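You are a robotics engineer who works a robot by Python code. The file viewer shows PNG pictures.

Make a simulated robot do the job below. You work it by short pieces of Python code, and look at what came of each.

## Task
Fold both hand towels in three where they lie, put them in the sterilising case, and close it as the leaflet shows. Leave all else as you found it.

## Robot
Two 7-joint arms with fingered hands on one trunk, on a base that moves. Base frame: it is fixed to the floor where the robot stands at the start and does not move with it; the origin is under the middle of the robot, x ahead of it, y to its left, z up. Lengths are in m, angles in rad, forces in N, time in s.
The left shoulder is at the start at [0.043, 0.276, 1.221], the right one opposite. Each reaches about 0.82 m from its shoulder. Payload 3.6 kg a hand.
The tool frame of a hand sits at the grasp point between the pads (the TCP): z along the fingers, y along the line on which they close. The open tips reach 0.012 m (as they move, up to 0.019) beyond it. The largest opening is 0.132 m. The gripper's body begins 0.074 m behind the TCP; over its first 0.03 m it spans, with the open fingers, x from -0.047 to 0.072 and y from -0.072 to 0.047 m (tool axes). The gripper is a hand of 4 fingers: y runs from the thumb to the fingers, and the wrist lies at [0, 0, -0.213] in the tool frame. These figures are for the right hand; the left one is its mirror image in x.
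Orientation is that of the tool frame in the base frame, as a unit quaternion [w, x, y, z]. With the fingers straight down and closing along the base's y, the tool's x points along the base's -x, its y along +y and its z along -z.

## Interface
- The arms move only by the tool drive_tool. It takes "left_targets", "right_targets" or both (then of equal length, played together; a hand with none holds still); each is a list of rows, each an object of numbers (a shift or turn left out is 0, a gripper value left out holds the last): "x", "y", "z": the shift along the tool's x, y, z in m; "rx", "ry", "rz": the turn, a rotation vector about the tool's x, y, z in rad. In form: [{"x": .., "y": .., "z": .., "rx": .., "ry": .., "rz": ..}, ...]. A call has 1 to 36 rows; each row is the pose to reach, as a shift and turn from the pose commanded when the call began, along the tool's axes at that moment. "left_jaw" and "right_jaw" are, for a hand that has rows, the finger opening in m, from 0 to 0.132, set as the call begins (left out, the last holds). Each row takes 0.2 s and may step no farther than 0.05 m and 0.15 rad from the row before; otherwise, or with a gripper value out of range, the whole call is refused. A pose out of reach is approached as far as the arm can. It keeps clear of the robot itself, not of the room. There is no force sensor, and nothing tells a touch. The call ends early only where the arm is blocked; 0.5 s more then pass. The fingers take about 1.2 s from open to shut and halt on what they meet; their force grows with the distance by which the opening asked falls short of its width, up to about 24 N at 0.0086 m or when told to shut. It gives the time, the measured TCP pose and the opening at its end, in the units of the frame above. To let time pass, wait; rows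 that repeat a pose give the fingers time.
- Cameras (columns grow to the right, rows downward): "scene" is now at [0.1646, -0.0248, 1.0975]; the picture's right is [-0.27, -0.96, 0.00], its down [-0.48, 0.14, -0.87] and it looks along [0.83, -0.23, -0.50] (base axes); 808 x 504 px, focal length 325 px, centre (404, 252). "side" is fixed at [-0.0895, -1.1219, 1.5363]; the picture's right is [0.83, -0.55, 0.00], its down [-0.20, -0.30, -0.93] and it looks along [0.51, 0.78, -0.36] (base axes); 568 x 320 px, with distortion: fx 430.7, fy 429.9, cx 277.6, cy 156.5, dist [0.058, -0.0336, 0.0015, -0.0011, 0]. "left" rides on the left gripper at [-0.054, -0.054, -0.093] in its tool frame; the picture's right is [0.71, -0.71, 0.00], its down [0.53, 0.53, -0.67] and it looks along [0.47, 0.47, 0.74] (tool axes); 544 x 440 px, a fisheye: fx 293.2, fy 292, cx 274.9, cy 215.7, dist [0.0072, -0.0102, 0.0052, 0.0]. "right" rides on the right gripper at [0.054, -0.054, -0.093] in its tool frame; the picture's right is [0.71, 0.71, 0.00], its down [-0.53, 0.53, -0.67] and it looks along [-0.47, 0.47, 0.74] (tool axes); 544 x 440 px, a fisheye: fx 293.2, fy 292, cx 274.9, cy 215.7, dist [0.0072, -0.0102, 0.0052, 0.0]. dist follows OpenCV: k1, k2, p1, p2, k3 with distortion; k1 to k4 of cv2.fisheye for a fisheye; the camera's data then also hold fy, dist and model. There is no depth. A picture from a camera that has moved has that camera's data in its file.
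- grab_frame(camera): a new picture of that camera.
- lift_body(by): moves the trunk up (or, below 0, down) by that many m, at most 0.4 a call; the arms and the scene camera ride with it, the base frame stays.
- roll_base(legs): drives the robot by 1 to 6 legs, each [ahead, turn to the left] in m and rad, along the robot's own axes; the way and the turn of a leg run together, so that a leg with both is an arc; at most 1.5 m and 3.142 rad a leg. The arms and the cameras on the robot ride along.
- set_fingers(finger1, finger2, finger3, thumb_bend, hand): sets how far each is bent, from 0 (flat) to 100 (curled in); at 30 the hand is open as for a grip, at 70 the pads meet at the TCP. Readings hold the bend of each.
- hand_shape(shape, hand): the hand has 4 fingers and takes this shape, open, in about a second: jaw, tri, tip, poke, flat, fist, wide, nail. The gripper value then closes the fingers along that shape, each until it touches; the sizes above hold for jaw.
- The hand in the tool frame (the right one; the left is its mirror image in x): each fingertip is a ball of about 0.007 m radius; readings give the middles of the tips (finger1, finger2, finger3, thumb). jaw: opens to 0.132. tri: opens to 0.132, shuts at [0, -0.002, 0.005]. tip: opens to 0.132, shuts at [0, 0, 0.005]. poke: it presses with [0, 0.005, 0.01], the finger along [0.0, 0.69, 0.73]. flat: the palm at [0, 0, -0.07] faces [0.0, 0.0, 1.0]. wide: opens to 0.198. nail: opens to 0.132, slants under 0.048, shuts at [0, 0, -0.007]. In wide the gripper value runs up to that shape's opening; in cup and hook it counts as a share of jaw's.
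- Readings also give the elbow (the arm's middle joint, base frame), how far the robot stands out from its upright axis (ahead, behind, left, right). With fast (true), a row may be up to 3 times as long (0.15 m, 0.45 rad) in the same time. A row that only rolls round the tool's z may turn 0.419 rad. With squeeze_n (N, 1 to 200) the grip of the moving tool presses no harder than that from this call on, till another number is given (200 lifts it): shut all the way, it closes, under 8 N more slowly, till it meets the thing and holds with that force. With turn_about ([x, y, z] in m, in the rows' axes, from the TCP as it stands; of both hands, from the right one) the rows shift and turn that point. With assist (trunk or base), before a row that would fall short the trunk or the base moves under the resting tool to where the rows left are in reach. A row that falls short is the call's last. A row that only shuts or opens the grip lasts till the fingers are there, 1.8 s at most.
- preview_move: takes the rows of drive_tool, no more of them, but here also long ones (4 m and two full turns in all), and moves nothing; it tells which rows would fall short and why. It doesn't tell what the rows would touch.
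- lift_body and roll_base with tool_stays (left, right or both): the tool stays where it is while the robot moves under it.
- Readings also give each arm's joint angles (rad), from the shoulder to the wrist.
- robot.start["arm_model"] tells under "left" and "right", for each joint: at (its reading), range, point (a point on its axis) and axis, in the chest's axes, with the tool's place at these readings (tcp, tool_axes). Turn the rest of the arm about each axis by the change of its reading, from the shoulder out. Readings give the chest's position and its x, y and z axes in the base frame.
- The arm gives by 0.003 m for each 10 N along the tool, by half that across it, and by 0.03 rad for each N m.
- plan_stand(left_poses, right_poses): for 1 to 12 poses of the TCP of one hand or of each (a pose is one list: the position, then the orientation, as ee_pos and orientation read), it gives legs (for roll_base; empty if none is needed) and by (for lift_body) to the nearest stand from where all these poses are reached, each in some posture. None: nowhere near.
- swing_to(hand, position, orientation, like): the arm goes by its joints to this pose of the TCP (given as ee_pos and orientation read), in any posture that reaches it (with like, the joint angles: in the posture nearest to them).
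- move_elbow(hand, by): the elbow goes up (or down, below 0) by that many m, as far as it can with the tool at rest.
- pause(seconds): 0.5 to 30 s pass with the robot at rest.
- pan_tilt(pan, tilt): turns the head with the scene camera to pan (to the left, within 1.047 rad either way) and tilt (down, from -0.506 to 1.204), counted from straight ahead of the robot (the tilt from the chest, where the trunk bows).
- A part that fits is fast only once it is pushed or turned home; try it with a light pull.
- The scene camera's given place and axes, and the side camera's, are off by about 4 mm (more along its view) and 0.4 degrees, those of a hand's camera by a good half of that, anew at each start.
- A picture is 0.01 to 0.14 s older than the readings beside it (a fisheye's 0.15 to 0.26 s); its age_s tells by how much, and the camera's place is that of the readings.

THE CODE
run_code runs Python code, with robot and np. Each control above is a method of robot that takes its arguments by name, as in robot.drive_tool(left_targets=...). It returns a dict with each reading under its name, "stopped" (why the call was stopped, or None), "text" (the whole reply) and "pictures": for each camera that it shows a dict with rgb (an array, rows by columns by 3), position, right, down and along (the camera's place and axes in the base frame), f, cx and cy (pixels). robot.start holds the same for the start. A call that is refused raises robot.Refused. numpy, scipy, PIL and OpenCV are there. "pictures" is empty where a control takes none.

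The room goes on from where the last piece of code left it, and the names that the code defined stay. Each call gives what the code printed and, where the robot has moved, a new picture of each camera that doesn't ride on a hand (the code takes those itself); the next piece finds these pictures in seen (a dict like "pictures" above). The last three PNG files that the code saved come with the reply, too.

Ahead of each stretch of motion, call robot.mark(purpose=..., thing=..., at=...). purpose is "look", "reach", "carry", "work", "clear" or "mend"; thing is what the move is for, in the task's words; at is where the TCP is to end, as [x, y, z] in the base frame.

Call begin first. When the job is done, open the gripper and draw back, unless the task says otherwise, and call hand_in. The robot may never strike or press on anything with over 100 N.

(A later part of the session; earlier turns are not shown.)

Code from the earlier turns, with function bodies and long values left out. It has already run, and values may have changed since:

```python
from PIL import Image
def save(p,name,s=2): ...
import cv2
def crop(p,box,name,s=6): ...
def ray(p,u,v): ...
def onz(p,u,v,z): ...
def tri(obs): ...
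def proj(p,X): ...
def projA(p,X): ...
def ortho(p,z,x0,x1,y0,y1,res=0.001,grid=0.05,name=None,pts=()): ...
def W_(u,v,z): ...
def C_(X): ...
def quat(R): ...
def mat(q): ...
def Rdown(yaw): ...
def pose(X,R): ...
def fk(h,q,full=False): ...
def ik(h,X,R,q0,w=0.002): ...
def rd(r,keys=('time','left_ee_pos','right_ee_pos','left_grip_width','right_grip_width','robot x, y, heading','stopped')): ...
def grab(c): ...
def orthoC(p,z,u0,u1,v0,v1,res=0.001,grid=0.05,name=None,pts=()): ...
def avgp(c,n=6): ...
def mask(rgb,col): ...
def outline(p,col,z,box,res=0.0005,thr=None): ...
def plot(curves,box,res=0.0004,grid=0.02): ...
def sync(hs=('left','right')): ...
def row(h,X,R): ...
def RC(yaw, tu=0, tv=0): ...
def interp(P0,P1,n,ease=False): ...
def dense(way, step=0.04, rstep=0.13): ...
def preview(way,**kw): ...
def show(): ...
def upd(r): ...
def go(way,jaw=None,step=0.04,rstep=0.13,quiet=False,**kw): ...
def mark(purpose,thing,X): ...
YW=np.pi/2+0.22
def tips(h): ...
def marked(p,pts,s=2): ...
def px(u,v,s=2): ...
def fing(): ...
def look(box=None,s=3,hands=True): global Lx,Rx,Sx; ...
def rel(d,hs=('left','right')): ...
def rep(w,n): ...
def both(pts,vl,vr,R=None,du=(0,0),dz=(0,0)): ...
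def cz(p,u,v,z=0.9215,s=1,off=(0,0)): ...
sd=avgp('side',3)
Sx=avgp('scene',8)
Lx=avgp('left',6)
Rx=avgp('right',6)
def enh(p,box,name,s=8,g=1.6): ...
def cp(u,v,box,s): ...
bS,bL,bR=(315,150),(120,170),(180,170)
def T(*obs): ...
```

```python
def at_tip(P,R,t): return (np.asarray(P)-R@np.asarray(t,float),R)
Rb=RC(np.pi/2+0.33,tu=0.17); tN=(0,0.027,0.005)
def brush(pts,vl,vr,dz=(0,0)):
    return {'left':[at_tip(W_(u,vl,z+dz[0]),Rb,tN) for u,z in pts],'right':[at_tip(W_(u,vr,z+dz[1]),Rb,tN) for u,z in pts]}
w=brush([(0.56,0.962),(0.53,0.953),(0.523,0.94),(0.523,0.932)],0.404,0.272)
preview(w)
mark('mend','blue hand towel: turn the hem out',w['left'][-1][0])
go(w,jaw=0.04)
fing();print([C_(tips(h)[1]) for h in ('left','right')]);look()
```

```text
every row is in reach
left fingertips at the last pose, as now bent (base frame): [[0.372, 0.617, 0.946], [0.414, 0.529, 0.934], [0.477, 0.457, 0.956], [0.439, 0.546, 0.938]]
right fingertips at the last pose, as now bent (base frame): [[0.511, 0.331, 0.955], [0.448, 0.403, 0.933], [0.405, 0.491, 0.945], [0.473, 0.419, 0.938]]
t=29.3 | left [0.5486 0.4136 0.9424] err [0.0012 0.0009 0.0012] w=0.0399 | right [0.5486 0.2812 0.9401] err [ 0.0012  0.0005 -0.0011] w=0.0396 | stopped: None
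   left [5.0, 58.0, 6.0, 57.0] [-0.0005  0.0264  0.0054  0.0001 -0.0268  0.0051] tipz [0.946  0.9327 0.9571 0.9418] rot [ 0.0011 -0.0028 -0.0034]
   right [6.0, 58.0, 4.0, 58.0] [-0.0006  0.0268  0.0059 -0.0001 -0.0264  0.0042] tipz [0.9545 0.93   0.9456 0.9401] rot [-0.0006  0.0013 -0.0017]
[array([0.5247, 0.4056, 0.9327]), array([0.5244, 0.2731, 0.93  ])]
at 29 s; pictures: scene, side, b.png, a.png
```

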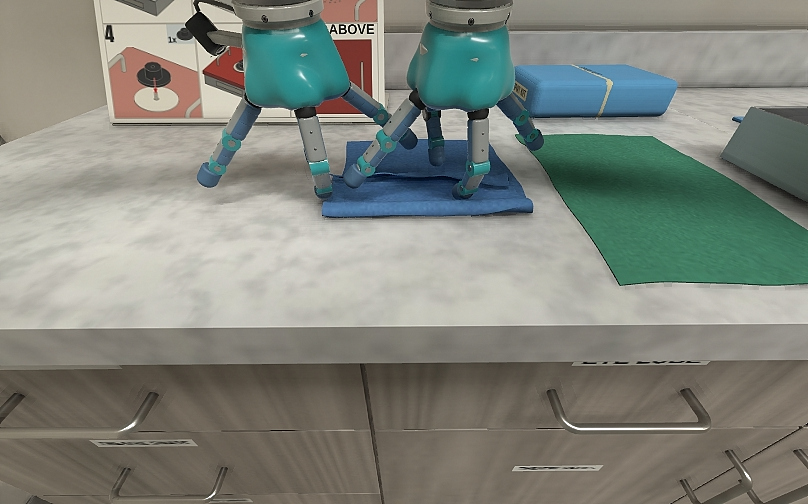

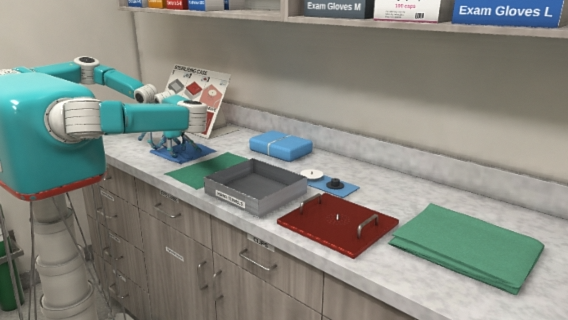

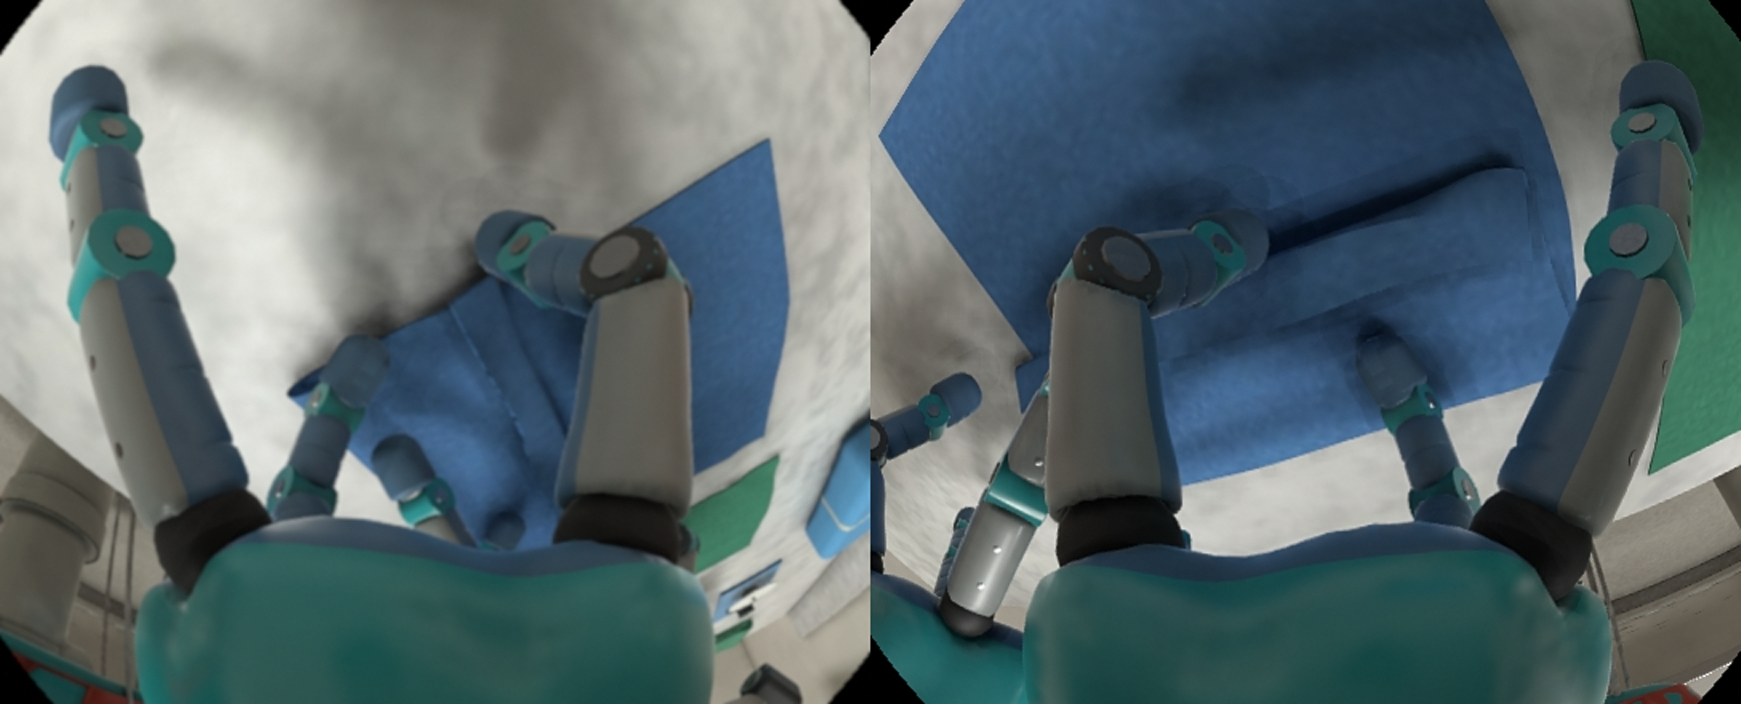

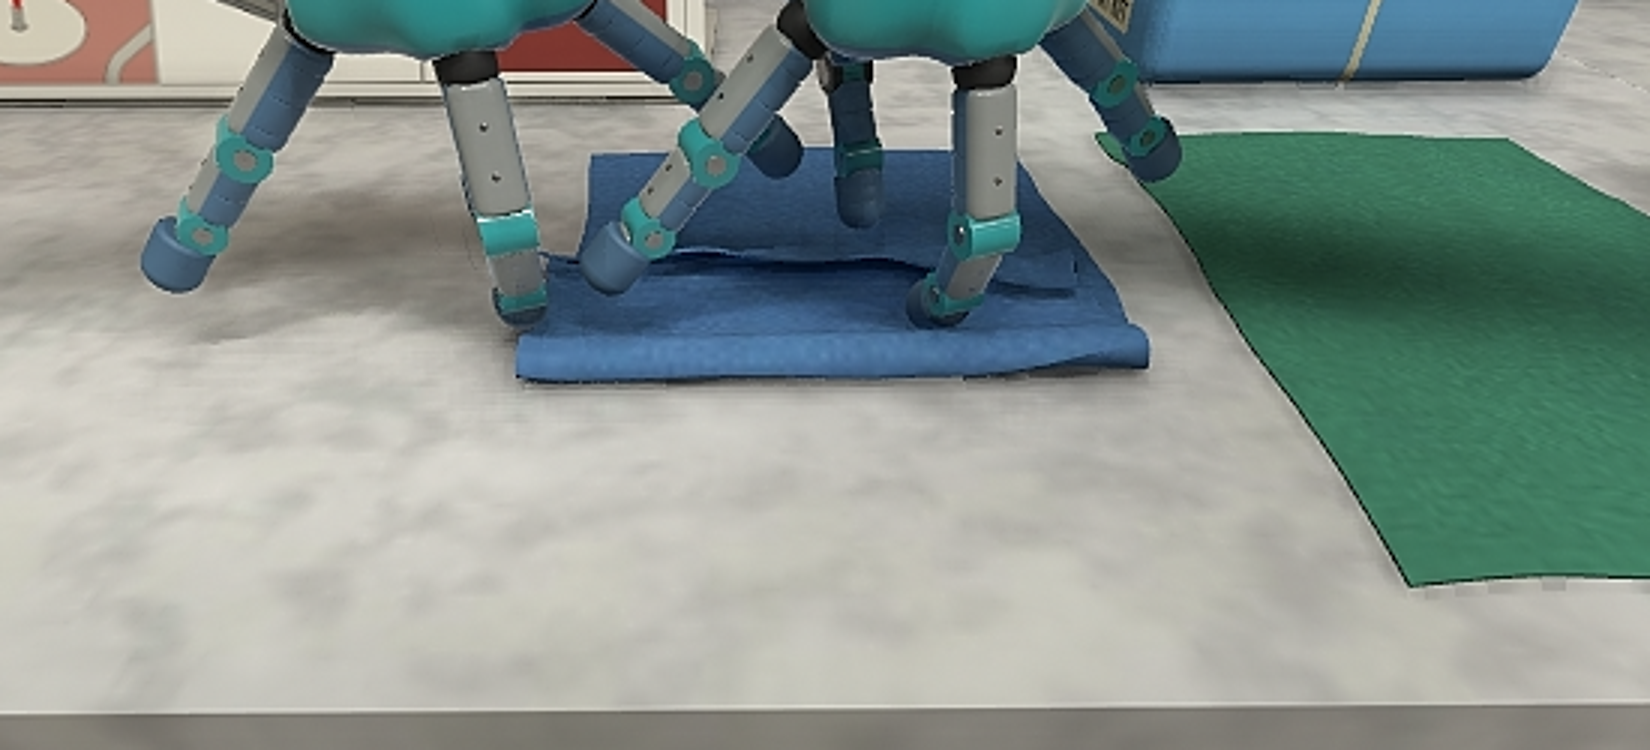

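```python
w=brush([(0.531,0.931),(0.540,0.931),(0.549,0.9325)],0.397,0.274,dz=(-0.0015,0.001))
go(w)
fing();print([C_(tips(h)[1]) for h in ('left','right')]);look((250,110,600,260),5)
```

```text
t=30.4 | left [0.5748 0.4055 0.941 ] err [ 0.0015 -0.0002  0.0008] w=0.0401 | right [0.5747 0.2831 0.9431] err [0.0014 0.0003 0.0004] w=0.0396 | stopped: None
   left [5.0, 58.0, 6.0, 57.0] [-0.0005  0.0264  0.0054  0.0001 -0.0268  0.0051] tipz [0.9447 0.9314 0.9555 0.9403] rot [ 0.0025 -0.0014 -0.0032]
   right [6.0, 58.0, 4.0, 58.0] [-0.0006  0.0268  0.0059 -0.0001 -0.0264  0.0042] tipz [0.9573 0.933  0.9488 0.9431] rot [ 0.0007  0.0029 -0.0007]
[array([0.5509, 0.3975, 0.9314]), array([0.5505, 0.275 , 0.933 ])]
at 31 s; pictures: scene, side, b.png, a.png
```

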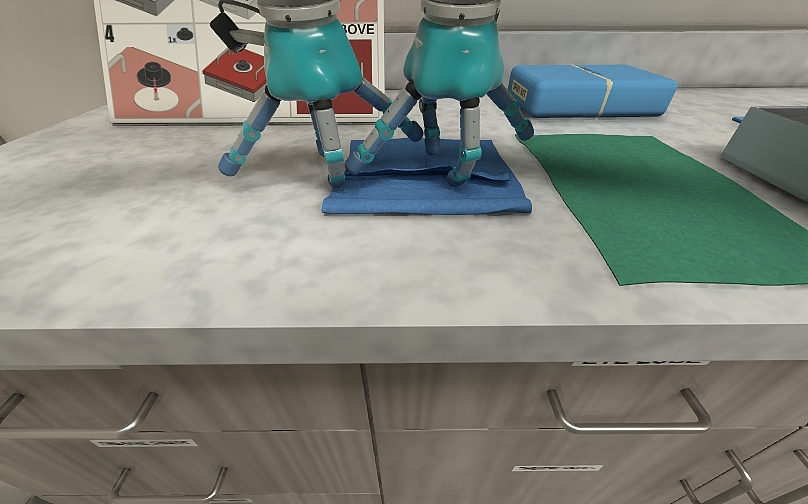

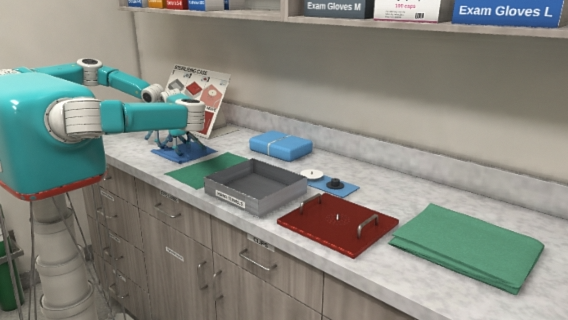

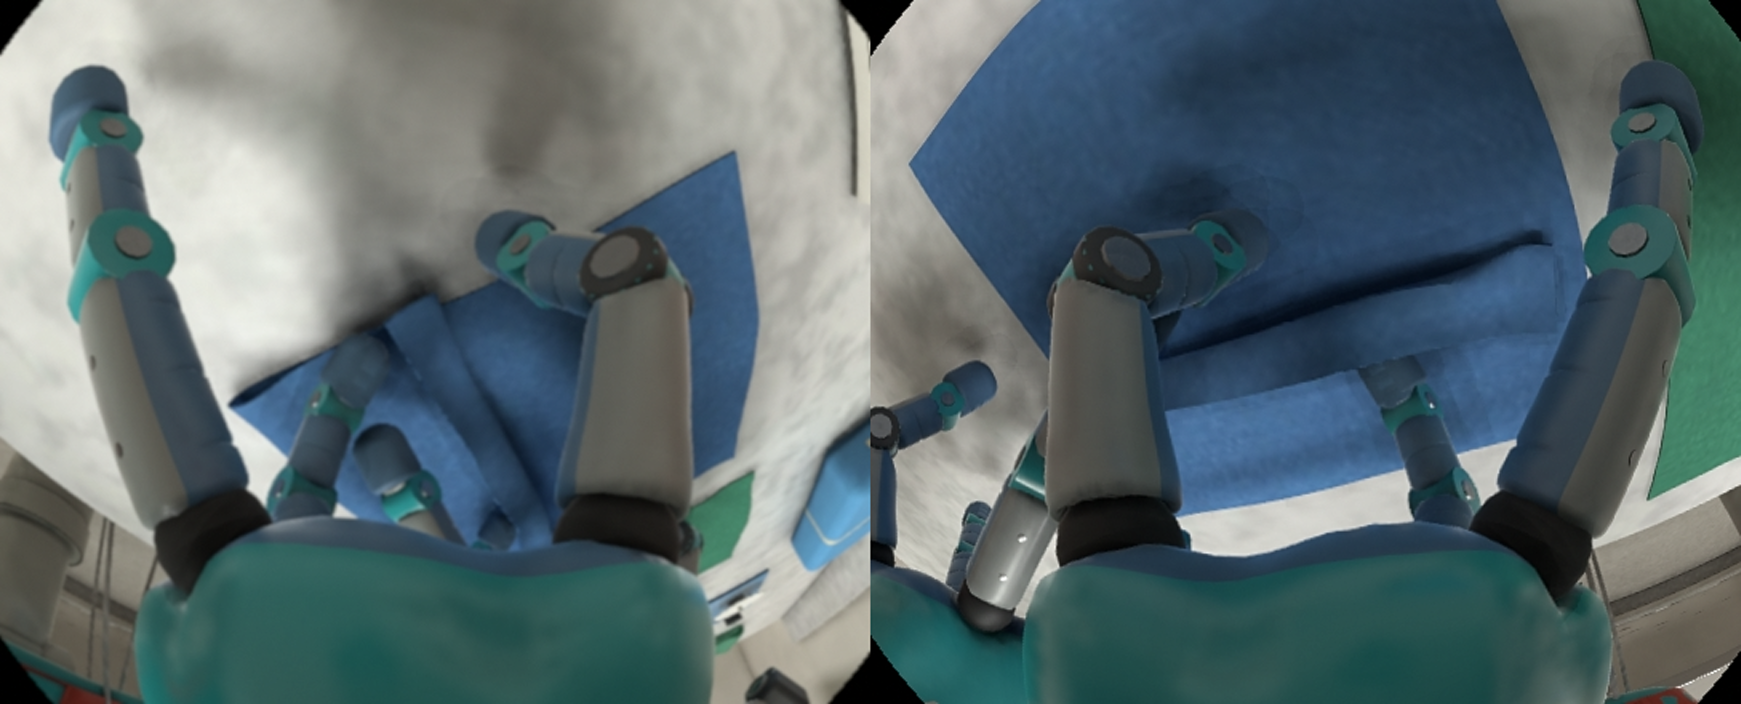

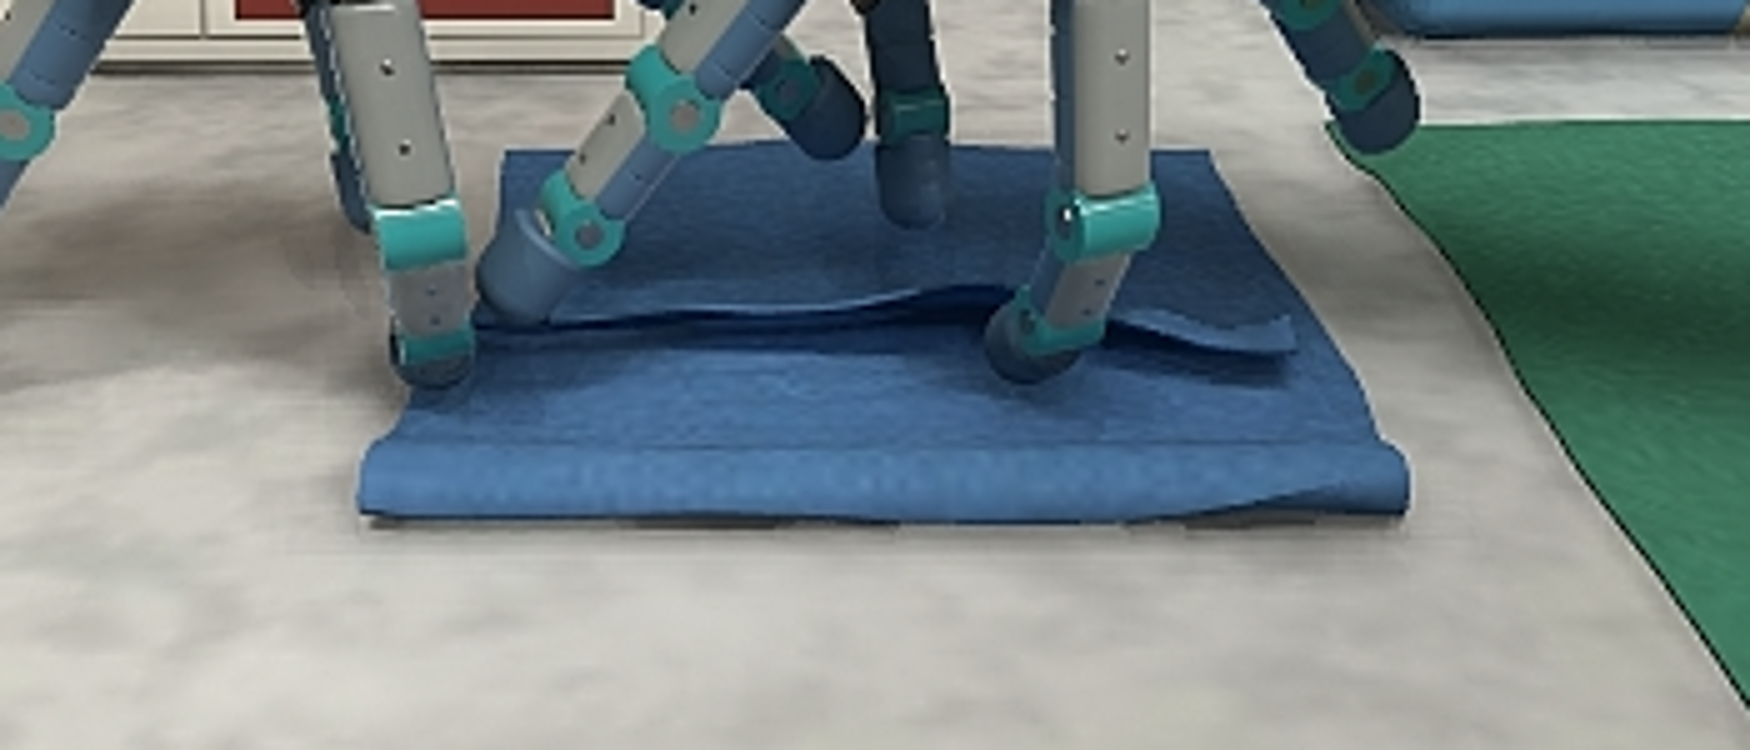

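```python
w=brush([(0.555,0.9335),(0.562,0.9355),(0.570,0.938),(0.580,0.938),(0.592,0.936)],0.397,0.268,dz=(-0.001,0.0))
go(w)
fing();print([C_(tips(h)[1]) for h in ('left','right')]);look((250,110,600,260),5)
```

```text
t=32.0 | left [0.6166 0.4065 0.946 ] err [0.0003 0.0008 0.0018] w=0.0401 | right [0.6168 0.2781 0.9444] err [ 0.0005  0.0014 -0.0008] w=0.0396 | stopped: None
   left [5.0, 58.0, 6.0, 57.0] [-0.0005  0.0264  0.0054  0.0001 -0.0268  0.0051] tipz [0.9498 0.9364 0.9605 0.9452] rot [0.002  0.0015 0.0012]
   right [6.0, 58.0, 4.0, 58.0] [-0.0006  0.0268  0.0059 -0.0001 -0.0264  0.0042] tipz [0.9586 0.9343 0.9501 0.9444] rot [ 0.0007  0.0029 -0.0007]
[array([0.5927, 0.3984, 0.9364]), array([0.5926, 0.27  , 0.9343])]
at 32 s; pictures: scene, side, b.png, a.png
```

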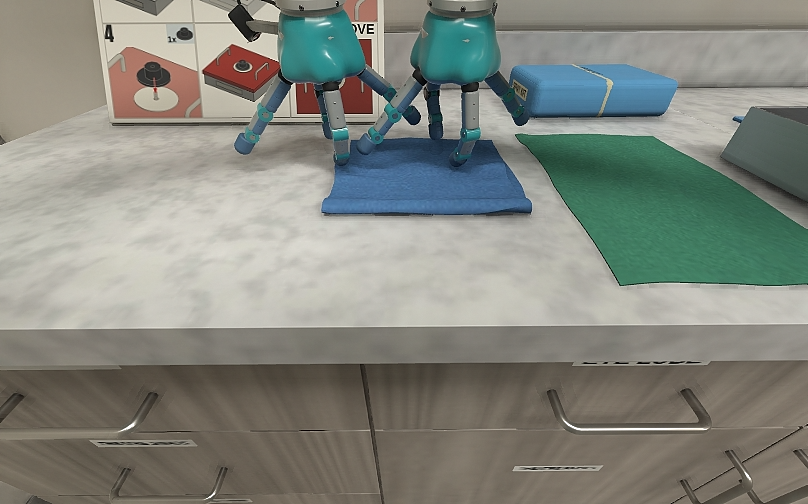

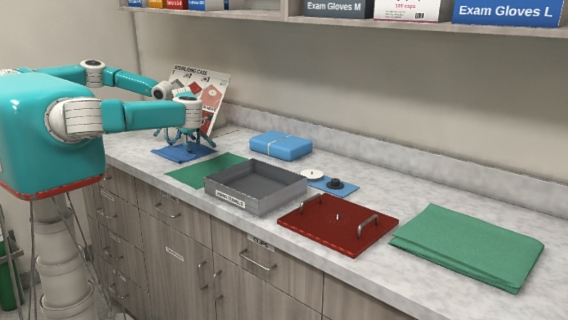

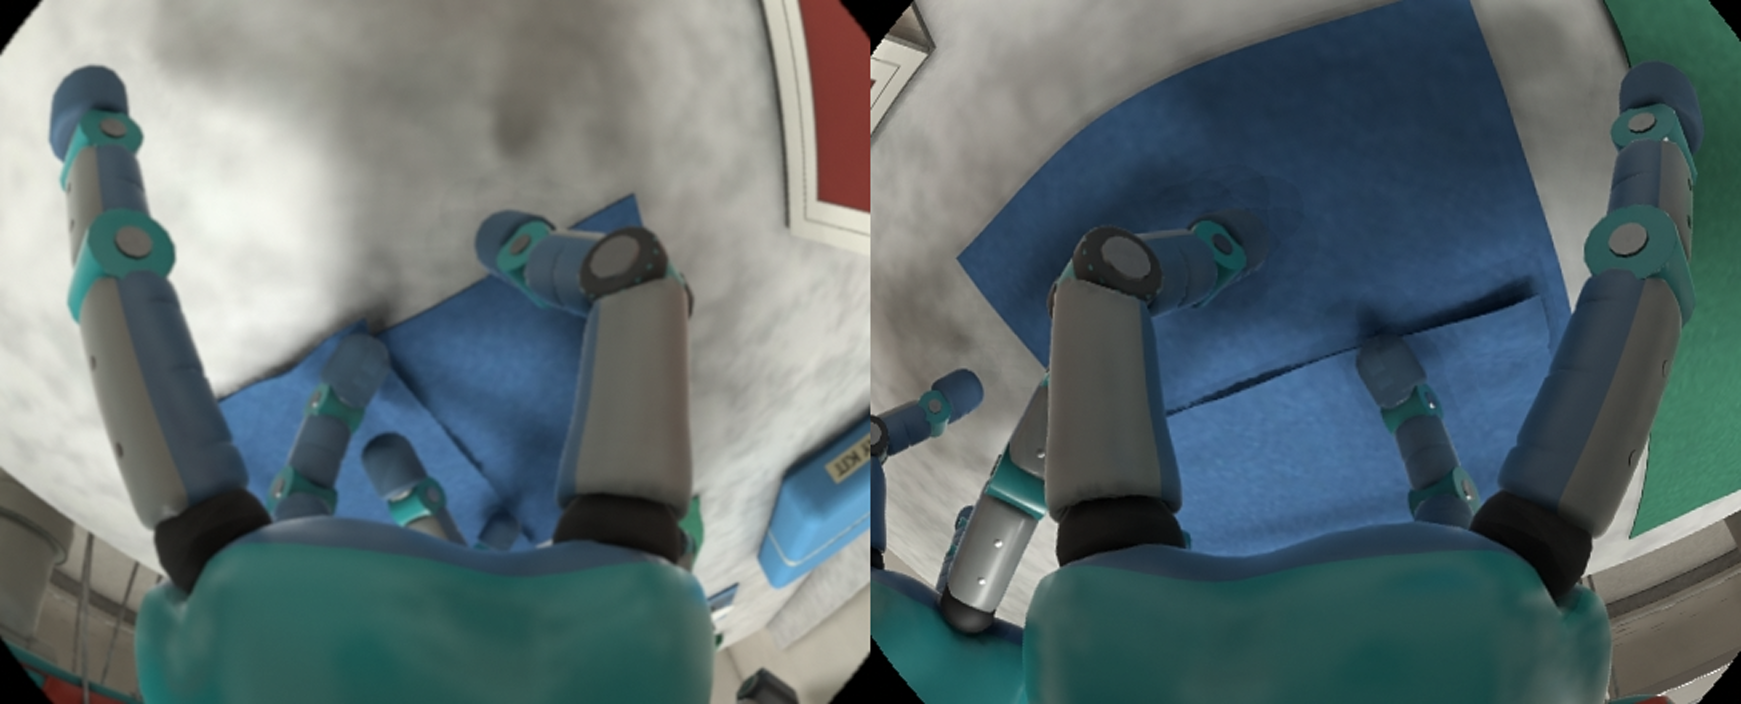

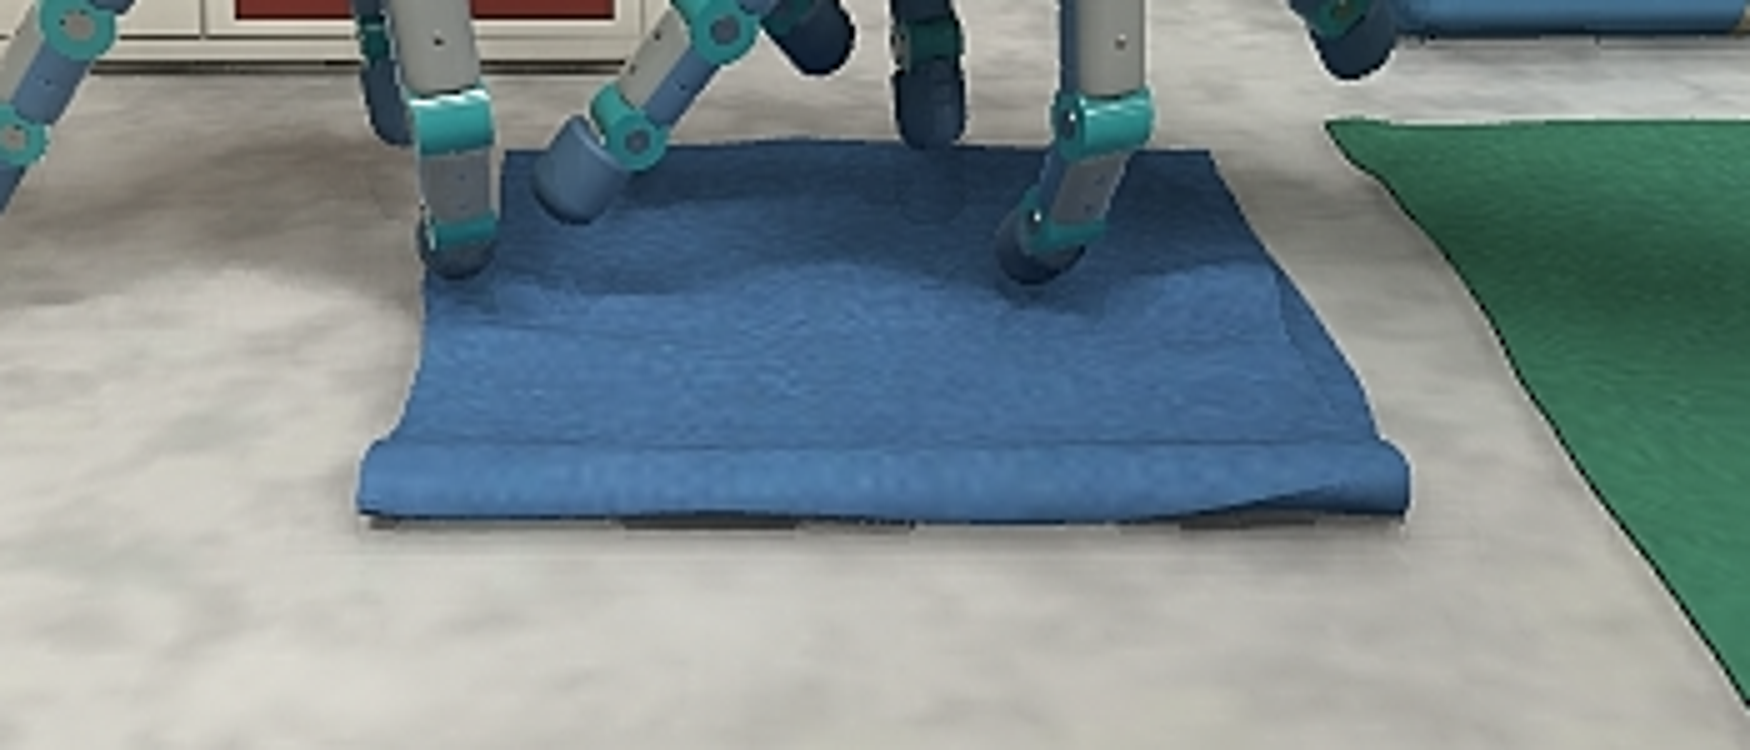

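```python
print('FL',T((Lx,*px(635,193,1.6)),(Rx,*px(957-870.4,259,1.6))),cz(Lx,635,193,0.921,1.6))
print('flap edge',cz(Lx,365,320,0.926,1.6),cz(Rx,1540-870.4,294,0.926,1.6),cz(Rx,1250-870.4,382,0.924,1.6))
mark('reach','blue hand towel, far corners',W_(0.665,0.388,0.94))
go({'left':[(W_(0.635,0.398,0.958),RC(YW+0.05,tu=0.08)),(W_(0.66,0.388,0.953),RC(YW)),(W_(0.664,0.388,0.942),RC(YW))],
    'right':[(W_(0.635,0.255,0.958),RC(YW+0.05,tu=0.08)),(W_(0.657,0.228,0.953),RC(YW)),(W_(0.661,0.226,0.942),RC(YW))]},jaw=0.025)
fing();look((250,60,600,260),5)
def top(box,z=0.921,name='c.png',res=0.0004,grid=0.02):
    pts=[C_(t) for h in ('left','right') for t in tips(h)[[1,3]]]
    Image.fromarray(np.hstack([orthoC(p,z,*box,res=res,grid=grid,pts=pts) for p in (Lx,Rx)])).save(name)
top((0.46,0.74,0.16,0.46))
```

```text
FL (array([0.6876, 0.4003, 0.9174]), [0.0011, 0.0011]) [0.6873 0.4024 0.921 ]
flap edge [0.5961 0.407  0.926 ] [0.5893 0.2127 0.926 ] [0.5931 0.3117 0.924 ]
t=33.3 | left [0.6646 0.3878 0.9435] err [ 0.0006 -0.0002  0.0015] w=0.0243 | right [0.6615 0.2272 0.941 ] err [ 0.0005  0.0012 -0.001 ] w=0.0258 | stopped: None
   left [7.0, 65.0, 7.0, 62.0] [ 0.      0.0147  0.0043  0.0001 -0.0179  0.0054] tipz [0.9518 0.9392 0.9522 0.9381] rot [-0.0014 -0.0014  0.0019]
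   right [9.0, 65.0, 8.0, 62.0] [ 0.0006  0.0163  0.004  -0.0003 -0.0182  0.004 ] tipz [0.9472 0.937  0.9483 0.937 ] rot [0.0014 0.0014 0.0019]
at 33 s; pictures: scene, side, b.png, a.png, c.png
```

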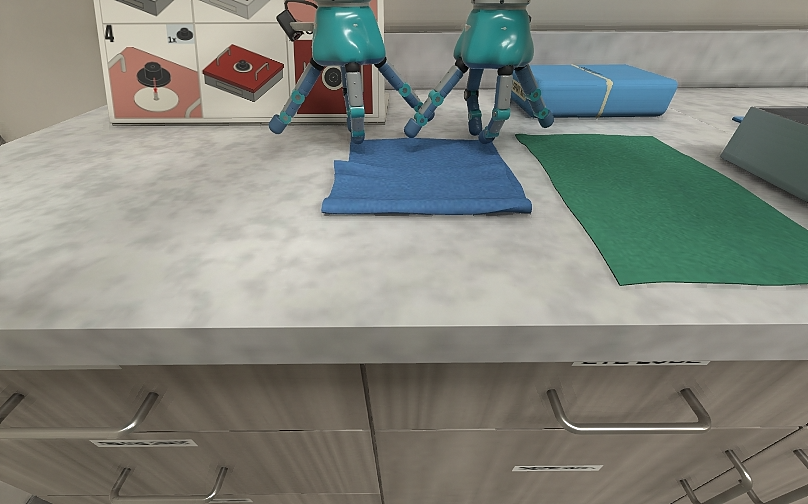

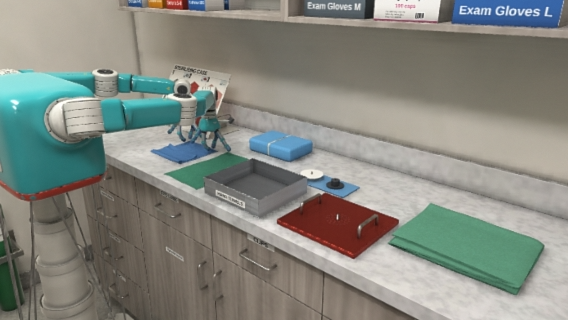

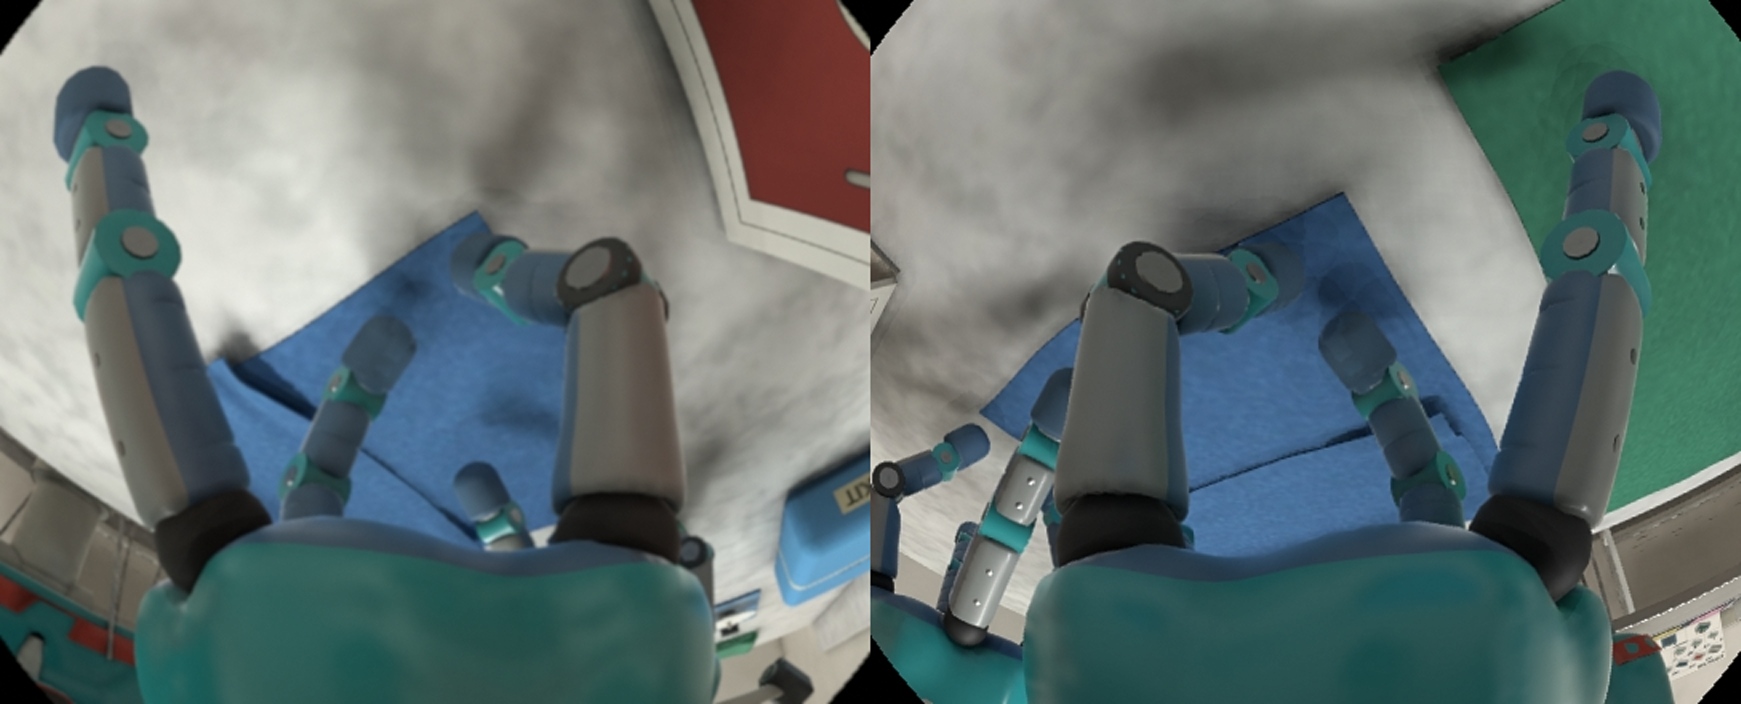

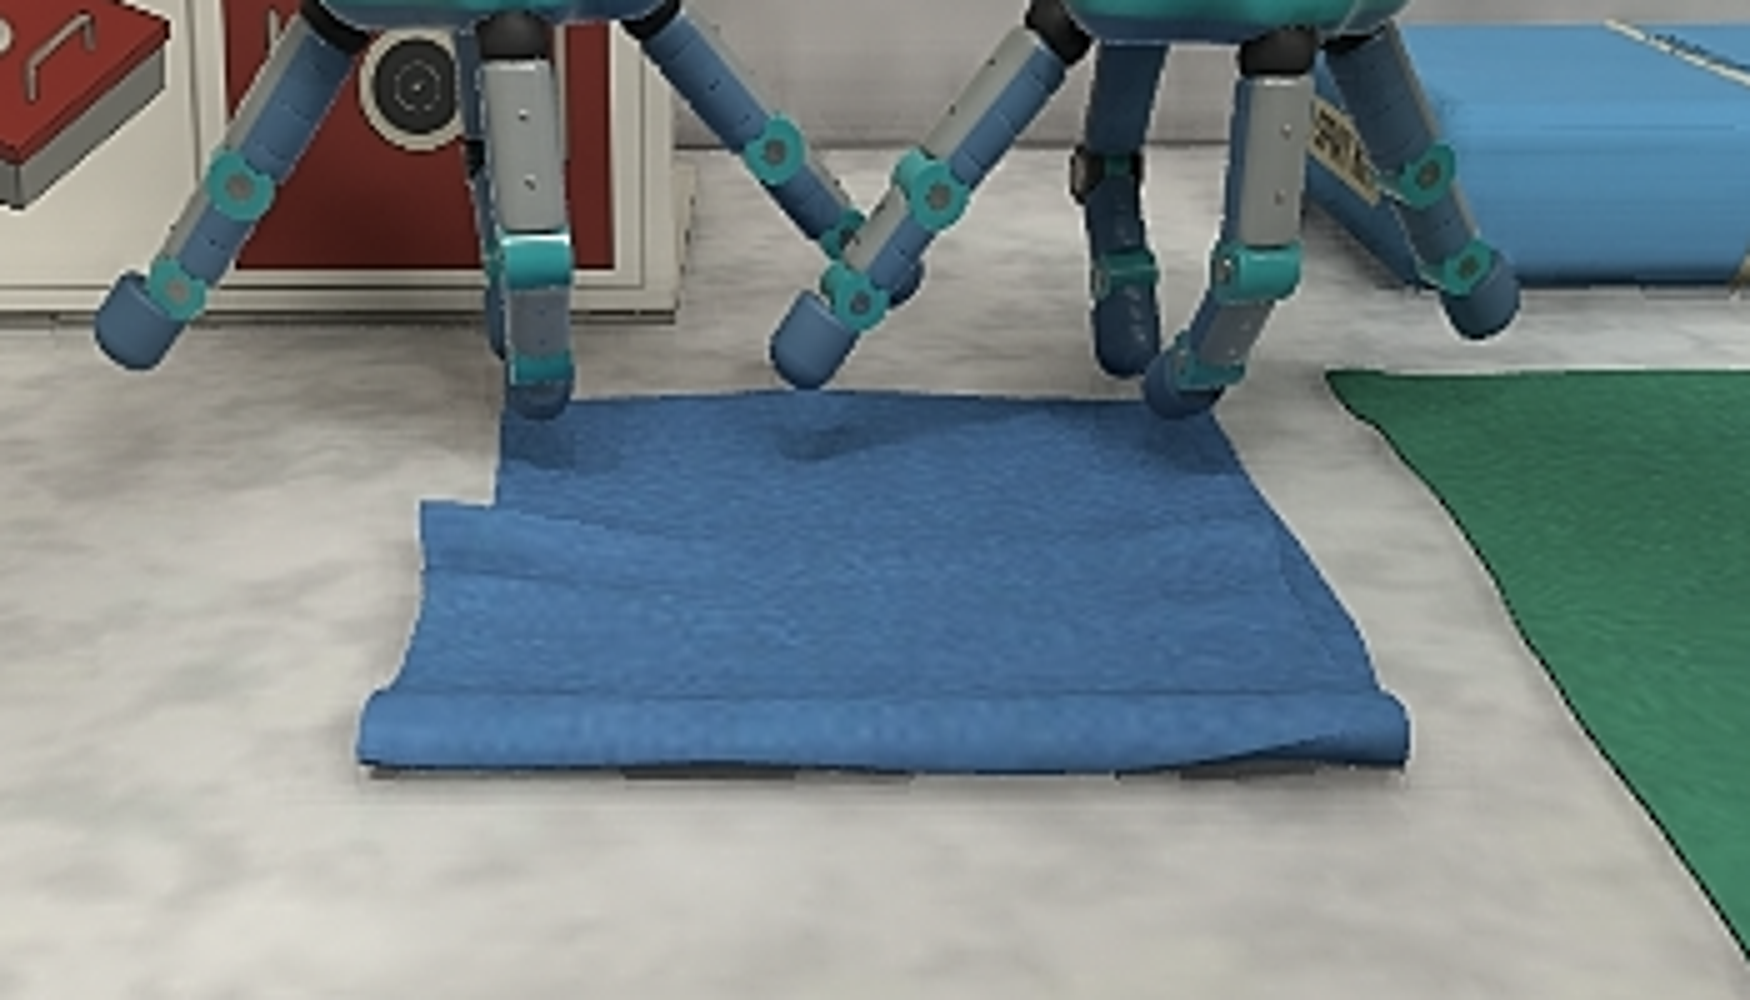

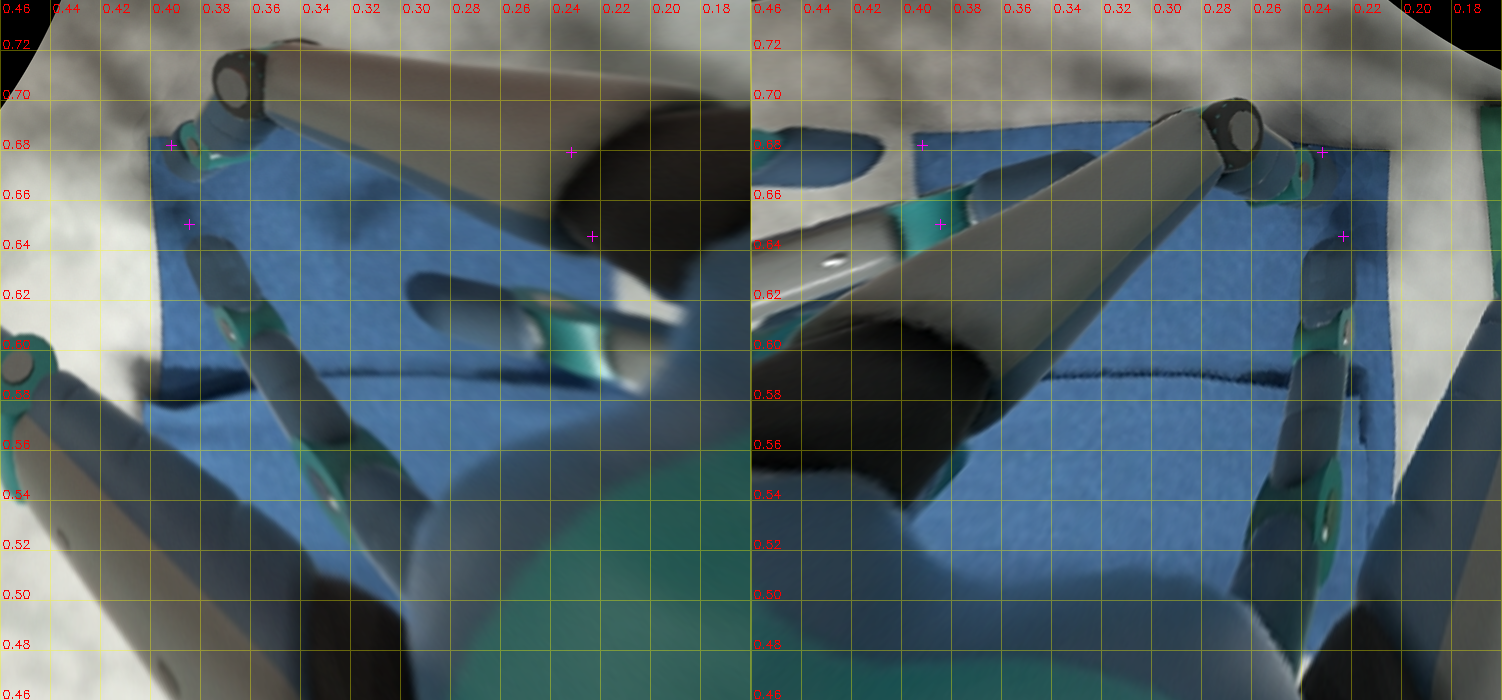

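```python
go({'left':[(W_(0.6635,0.386,0.935),RC(YW)),(W_(0.6635,0.386,0.929),RC(YW))],'right':[(W_(0.660,0.223,0.936),RC(YW)),(W_(0.660,0.223,0.9305),RC(YW))]})
fing()
mark('work','blue hand towel: pinch the far corners',W_(0.664,0.386,0.933))
go(rep(rel((0,0,0.0008)),4),jaw=0.0,squeeze_n=7.5)
fing();look((250,60,600,260),5)
```

```text
t=34.3 | left [0.6646 0.3847 0.9339] err [ 0.0011 -0.0013  0.0049] w=0.0248 | right [0.6619 0.2245 0.9332] err [0.0019 0.0015 0.0027] w=0.0264 | stopped: None
   left [6.0, 63.0, 6.0, 63.0] [ 0.      0.0185  0.0055 -0.0008 -0.0187  0.0053] tipz [0.942  0.9284 0.9428 0.9286] rot [-0.0043 -0.0013  0.0019]
   right [6.0, 63.0, 6.0, 62.0] [-0.0001  0.0186  0.0056 -0.0001 -0.0185  0.0049] tipz [0.9415 0.9275 0.9423 0.9284] rot [ 0.0013 -0.0043 -0.0025]
t=35.6 | left [0.6641 0.3844 0.9338] err [ 0.0006 -0.0016  0.004 ] w=0.0022 | right [0.6608 0.2269 0.9346] err [0.0008 0.0039 0.0033] w=0.0000 | stopped: None
   left [7.0, 69.0, 7.0, 70.0] [-0.0001  0.0076  0.005  -0.0002 -0.0055  0.0056] tipz [0.94   0.9288 0.9427 0.9282] rot [-0.0043 -0.0013  0.0002]
   right [6.0, 68.0, 6.0, 70.0] [ 0.      0.0092  0.006   0.0003 -0.005   0.0069] tipz [0.9429 0.9286 0.9437 0.9277] rot [ 0.0013 -0.0043  0.0002]
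at 36 s; pictures: scene, side, b.png, a.png
```

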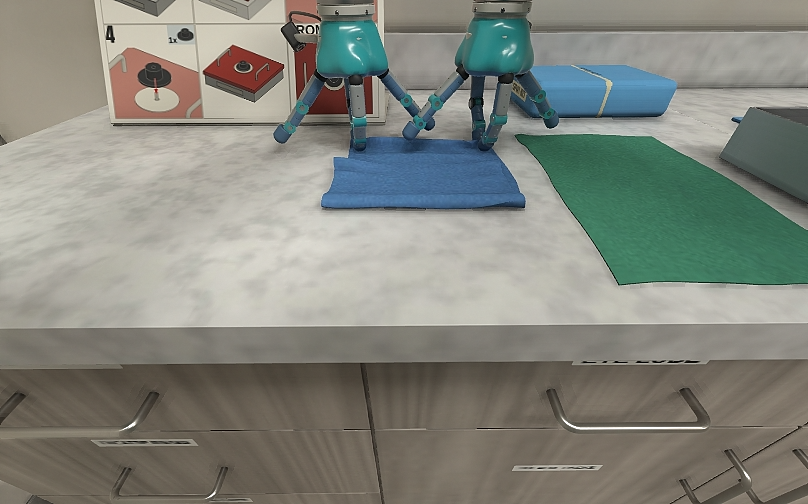

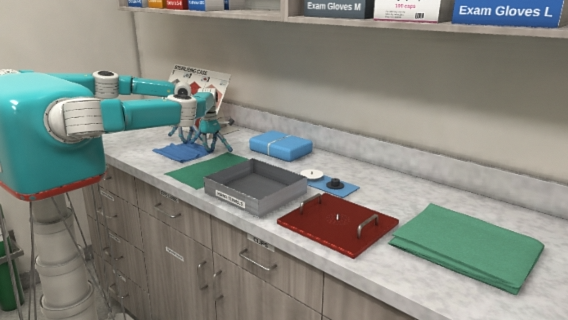

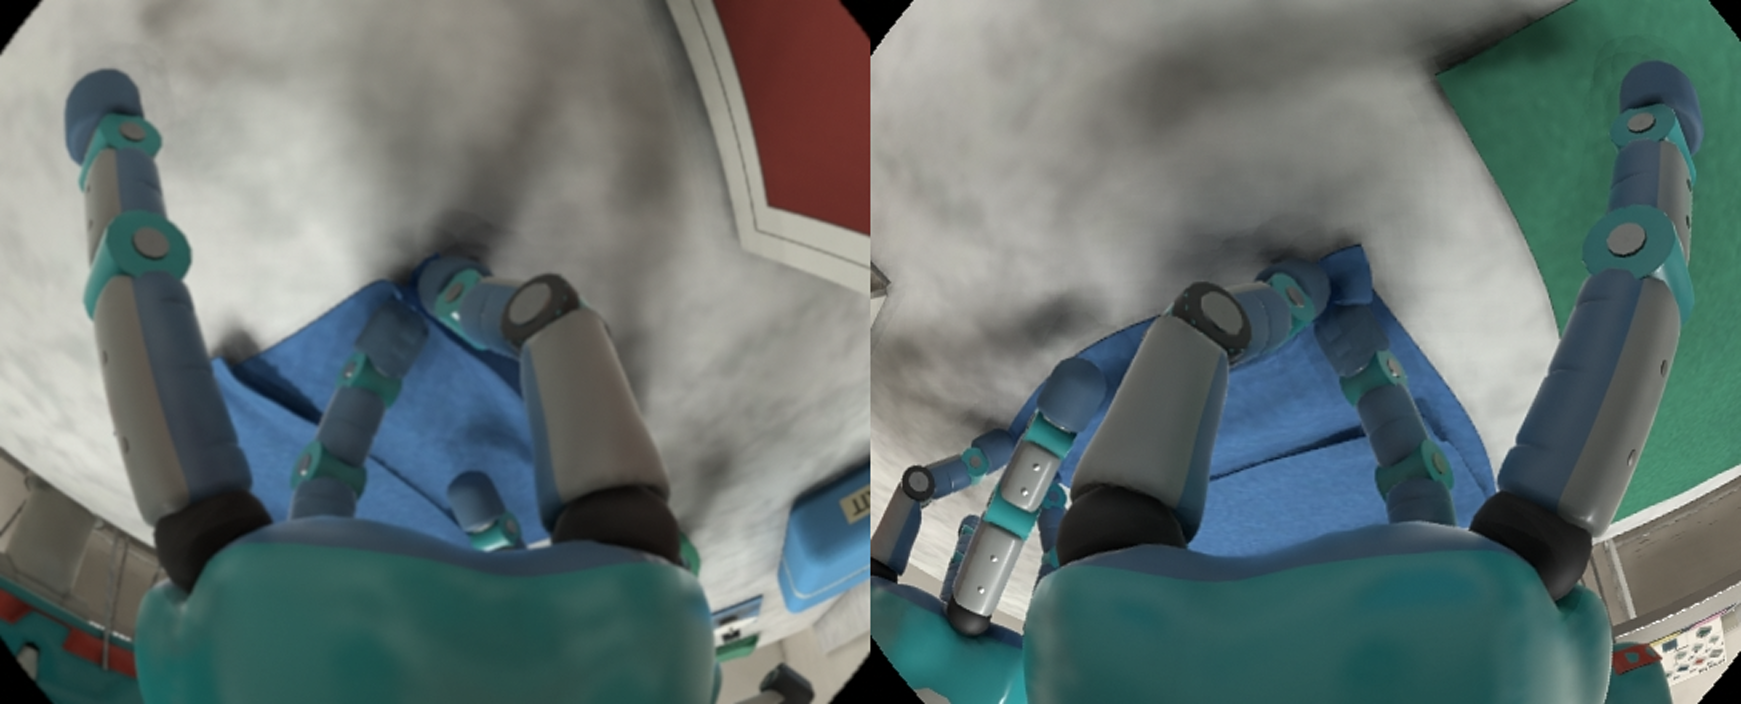

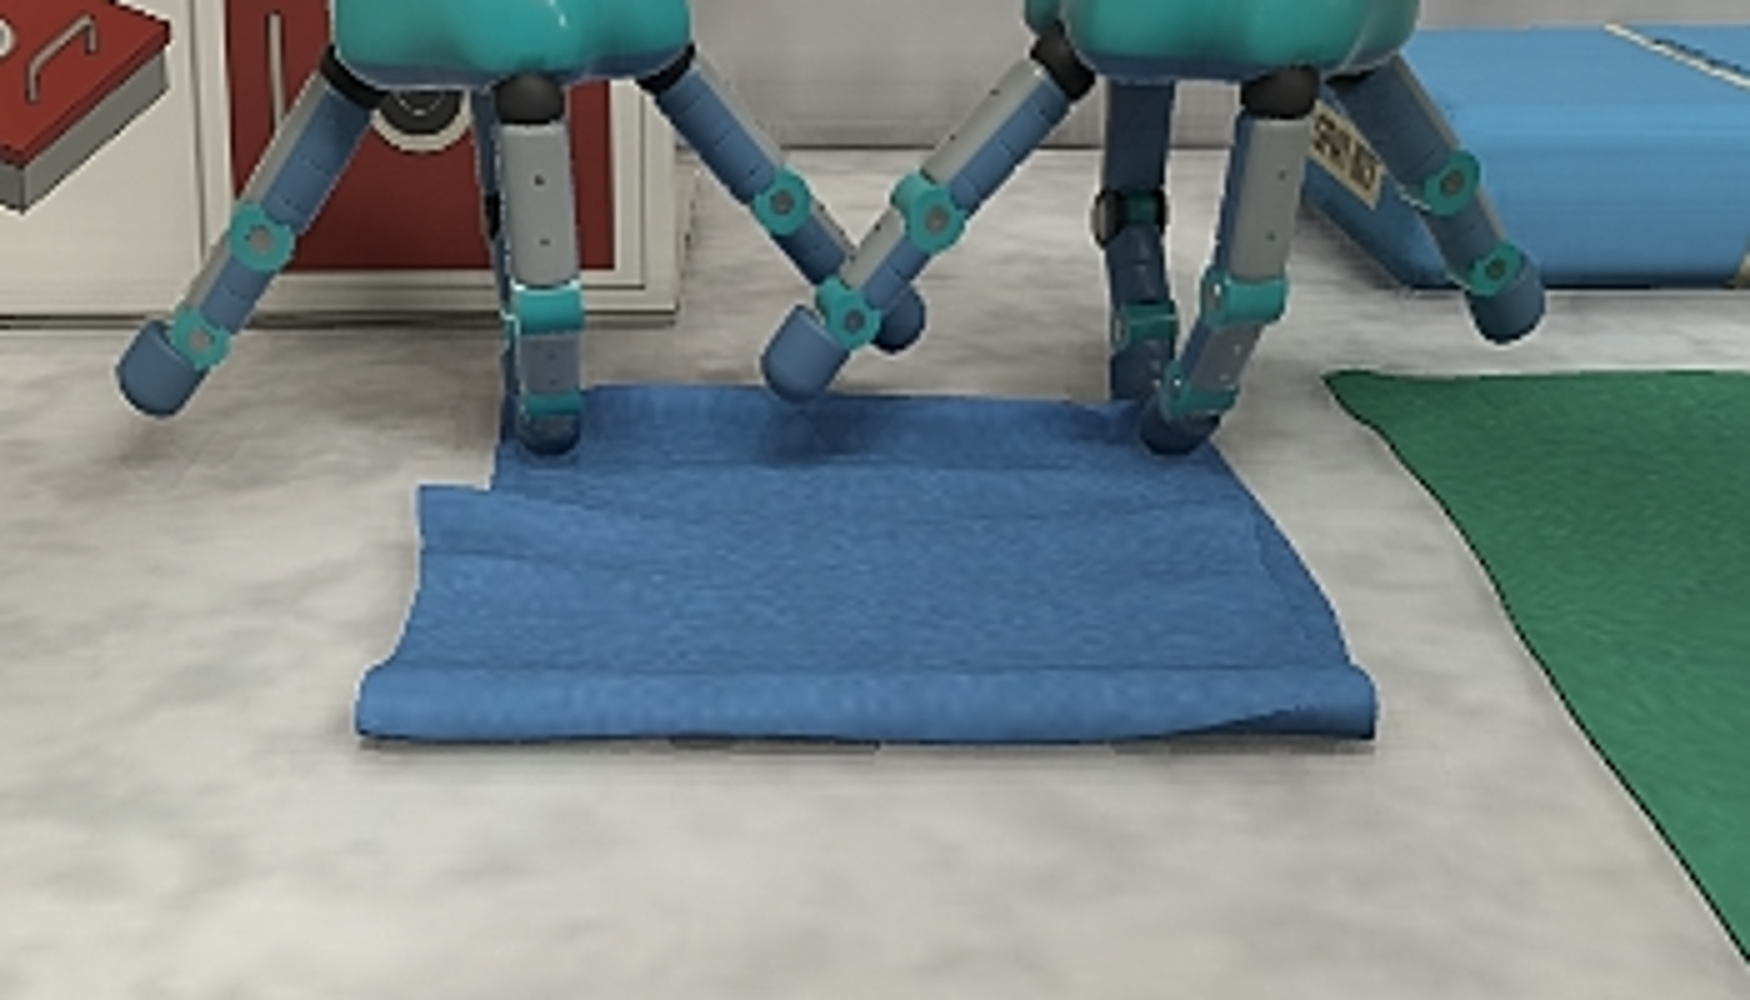

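```python
mark('work','blue hand towel: fold the far third over',W_(0.546,0.389,0.946))
pts=[(0.660,0.942),(0.652,0.958),(0.638,0.971),(0.62,0.978),(0.60,0.979),(0.583,0.975),(0.568,0.968),(0.556,0.958),(0.546,0.947)]
w={'left':[(W_(u+0.002,0.386+0.004*i/8,z-0.001),RC(YW)) for i,(u,z) in enumerate(pts)],'right':[(W_(u-0.001,0.223+0.004*i/8,z+0.001),RC(YW)) for i,(u,z) in enumerate(pts)]}
go(w)
fing();look((250,80,600,260),5)
top((0.46,0.68,0.16,0.46),z=0.925)
```

```text
t=38.0 | left [0.5498 0.3899 0.9479] err [ 0.0018 -0.0001  0.0019] w=0.0016 | right [0.5451 0.2287 0.9468] err [ 0.0001  0.0017 -0.0012] w=0.0000 | stopped: None
   left [28.0, 69.0, 17.0, 70.0] [-0.0001  0.0076  0.005   0.     -0.0051  0.0051] tipz [0.9434 0.9429 0.948  0.9428] rot [-0.0028  0.      0.0019]
   right [28.0, 69.0, 28.0, 70.0] [-0.0001  0.0085  0.0059 -0.0004 -0.0046  0.0063] tipz [0.9427 0.9409 0.9427 0.9405] rot [ 0.      0.0028 -0.0008]
at 38 s; pictures: scene, side, b.png, a.png, c.png
```

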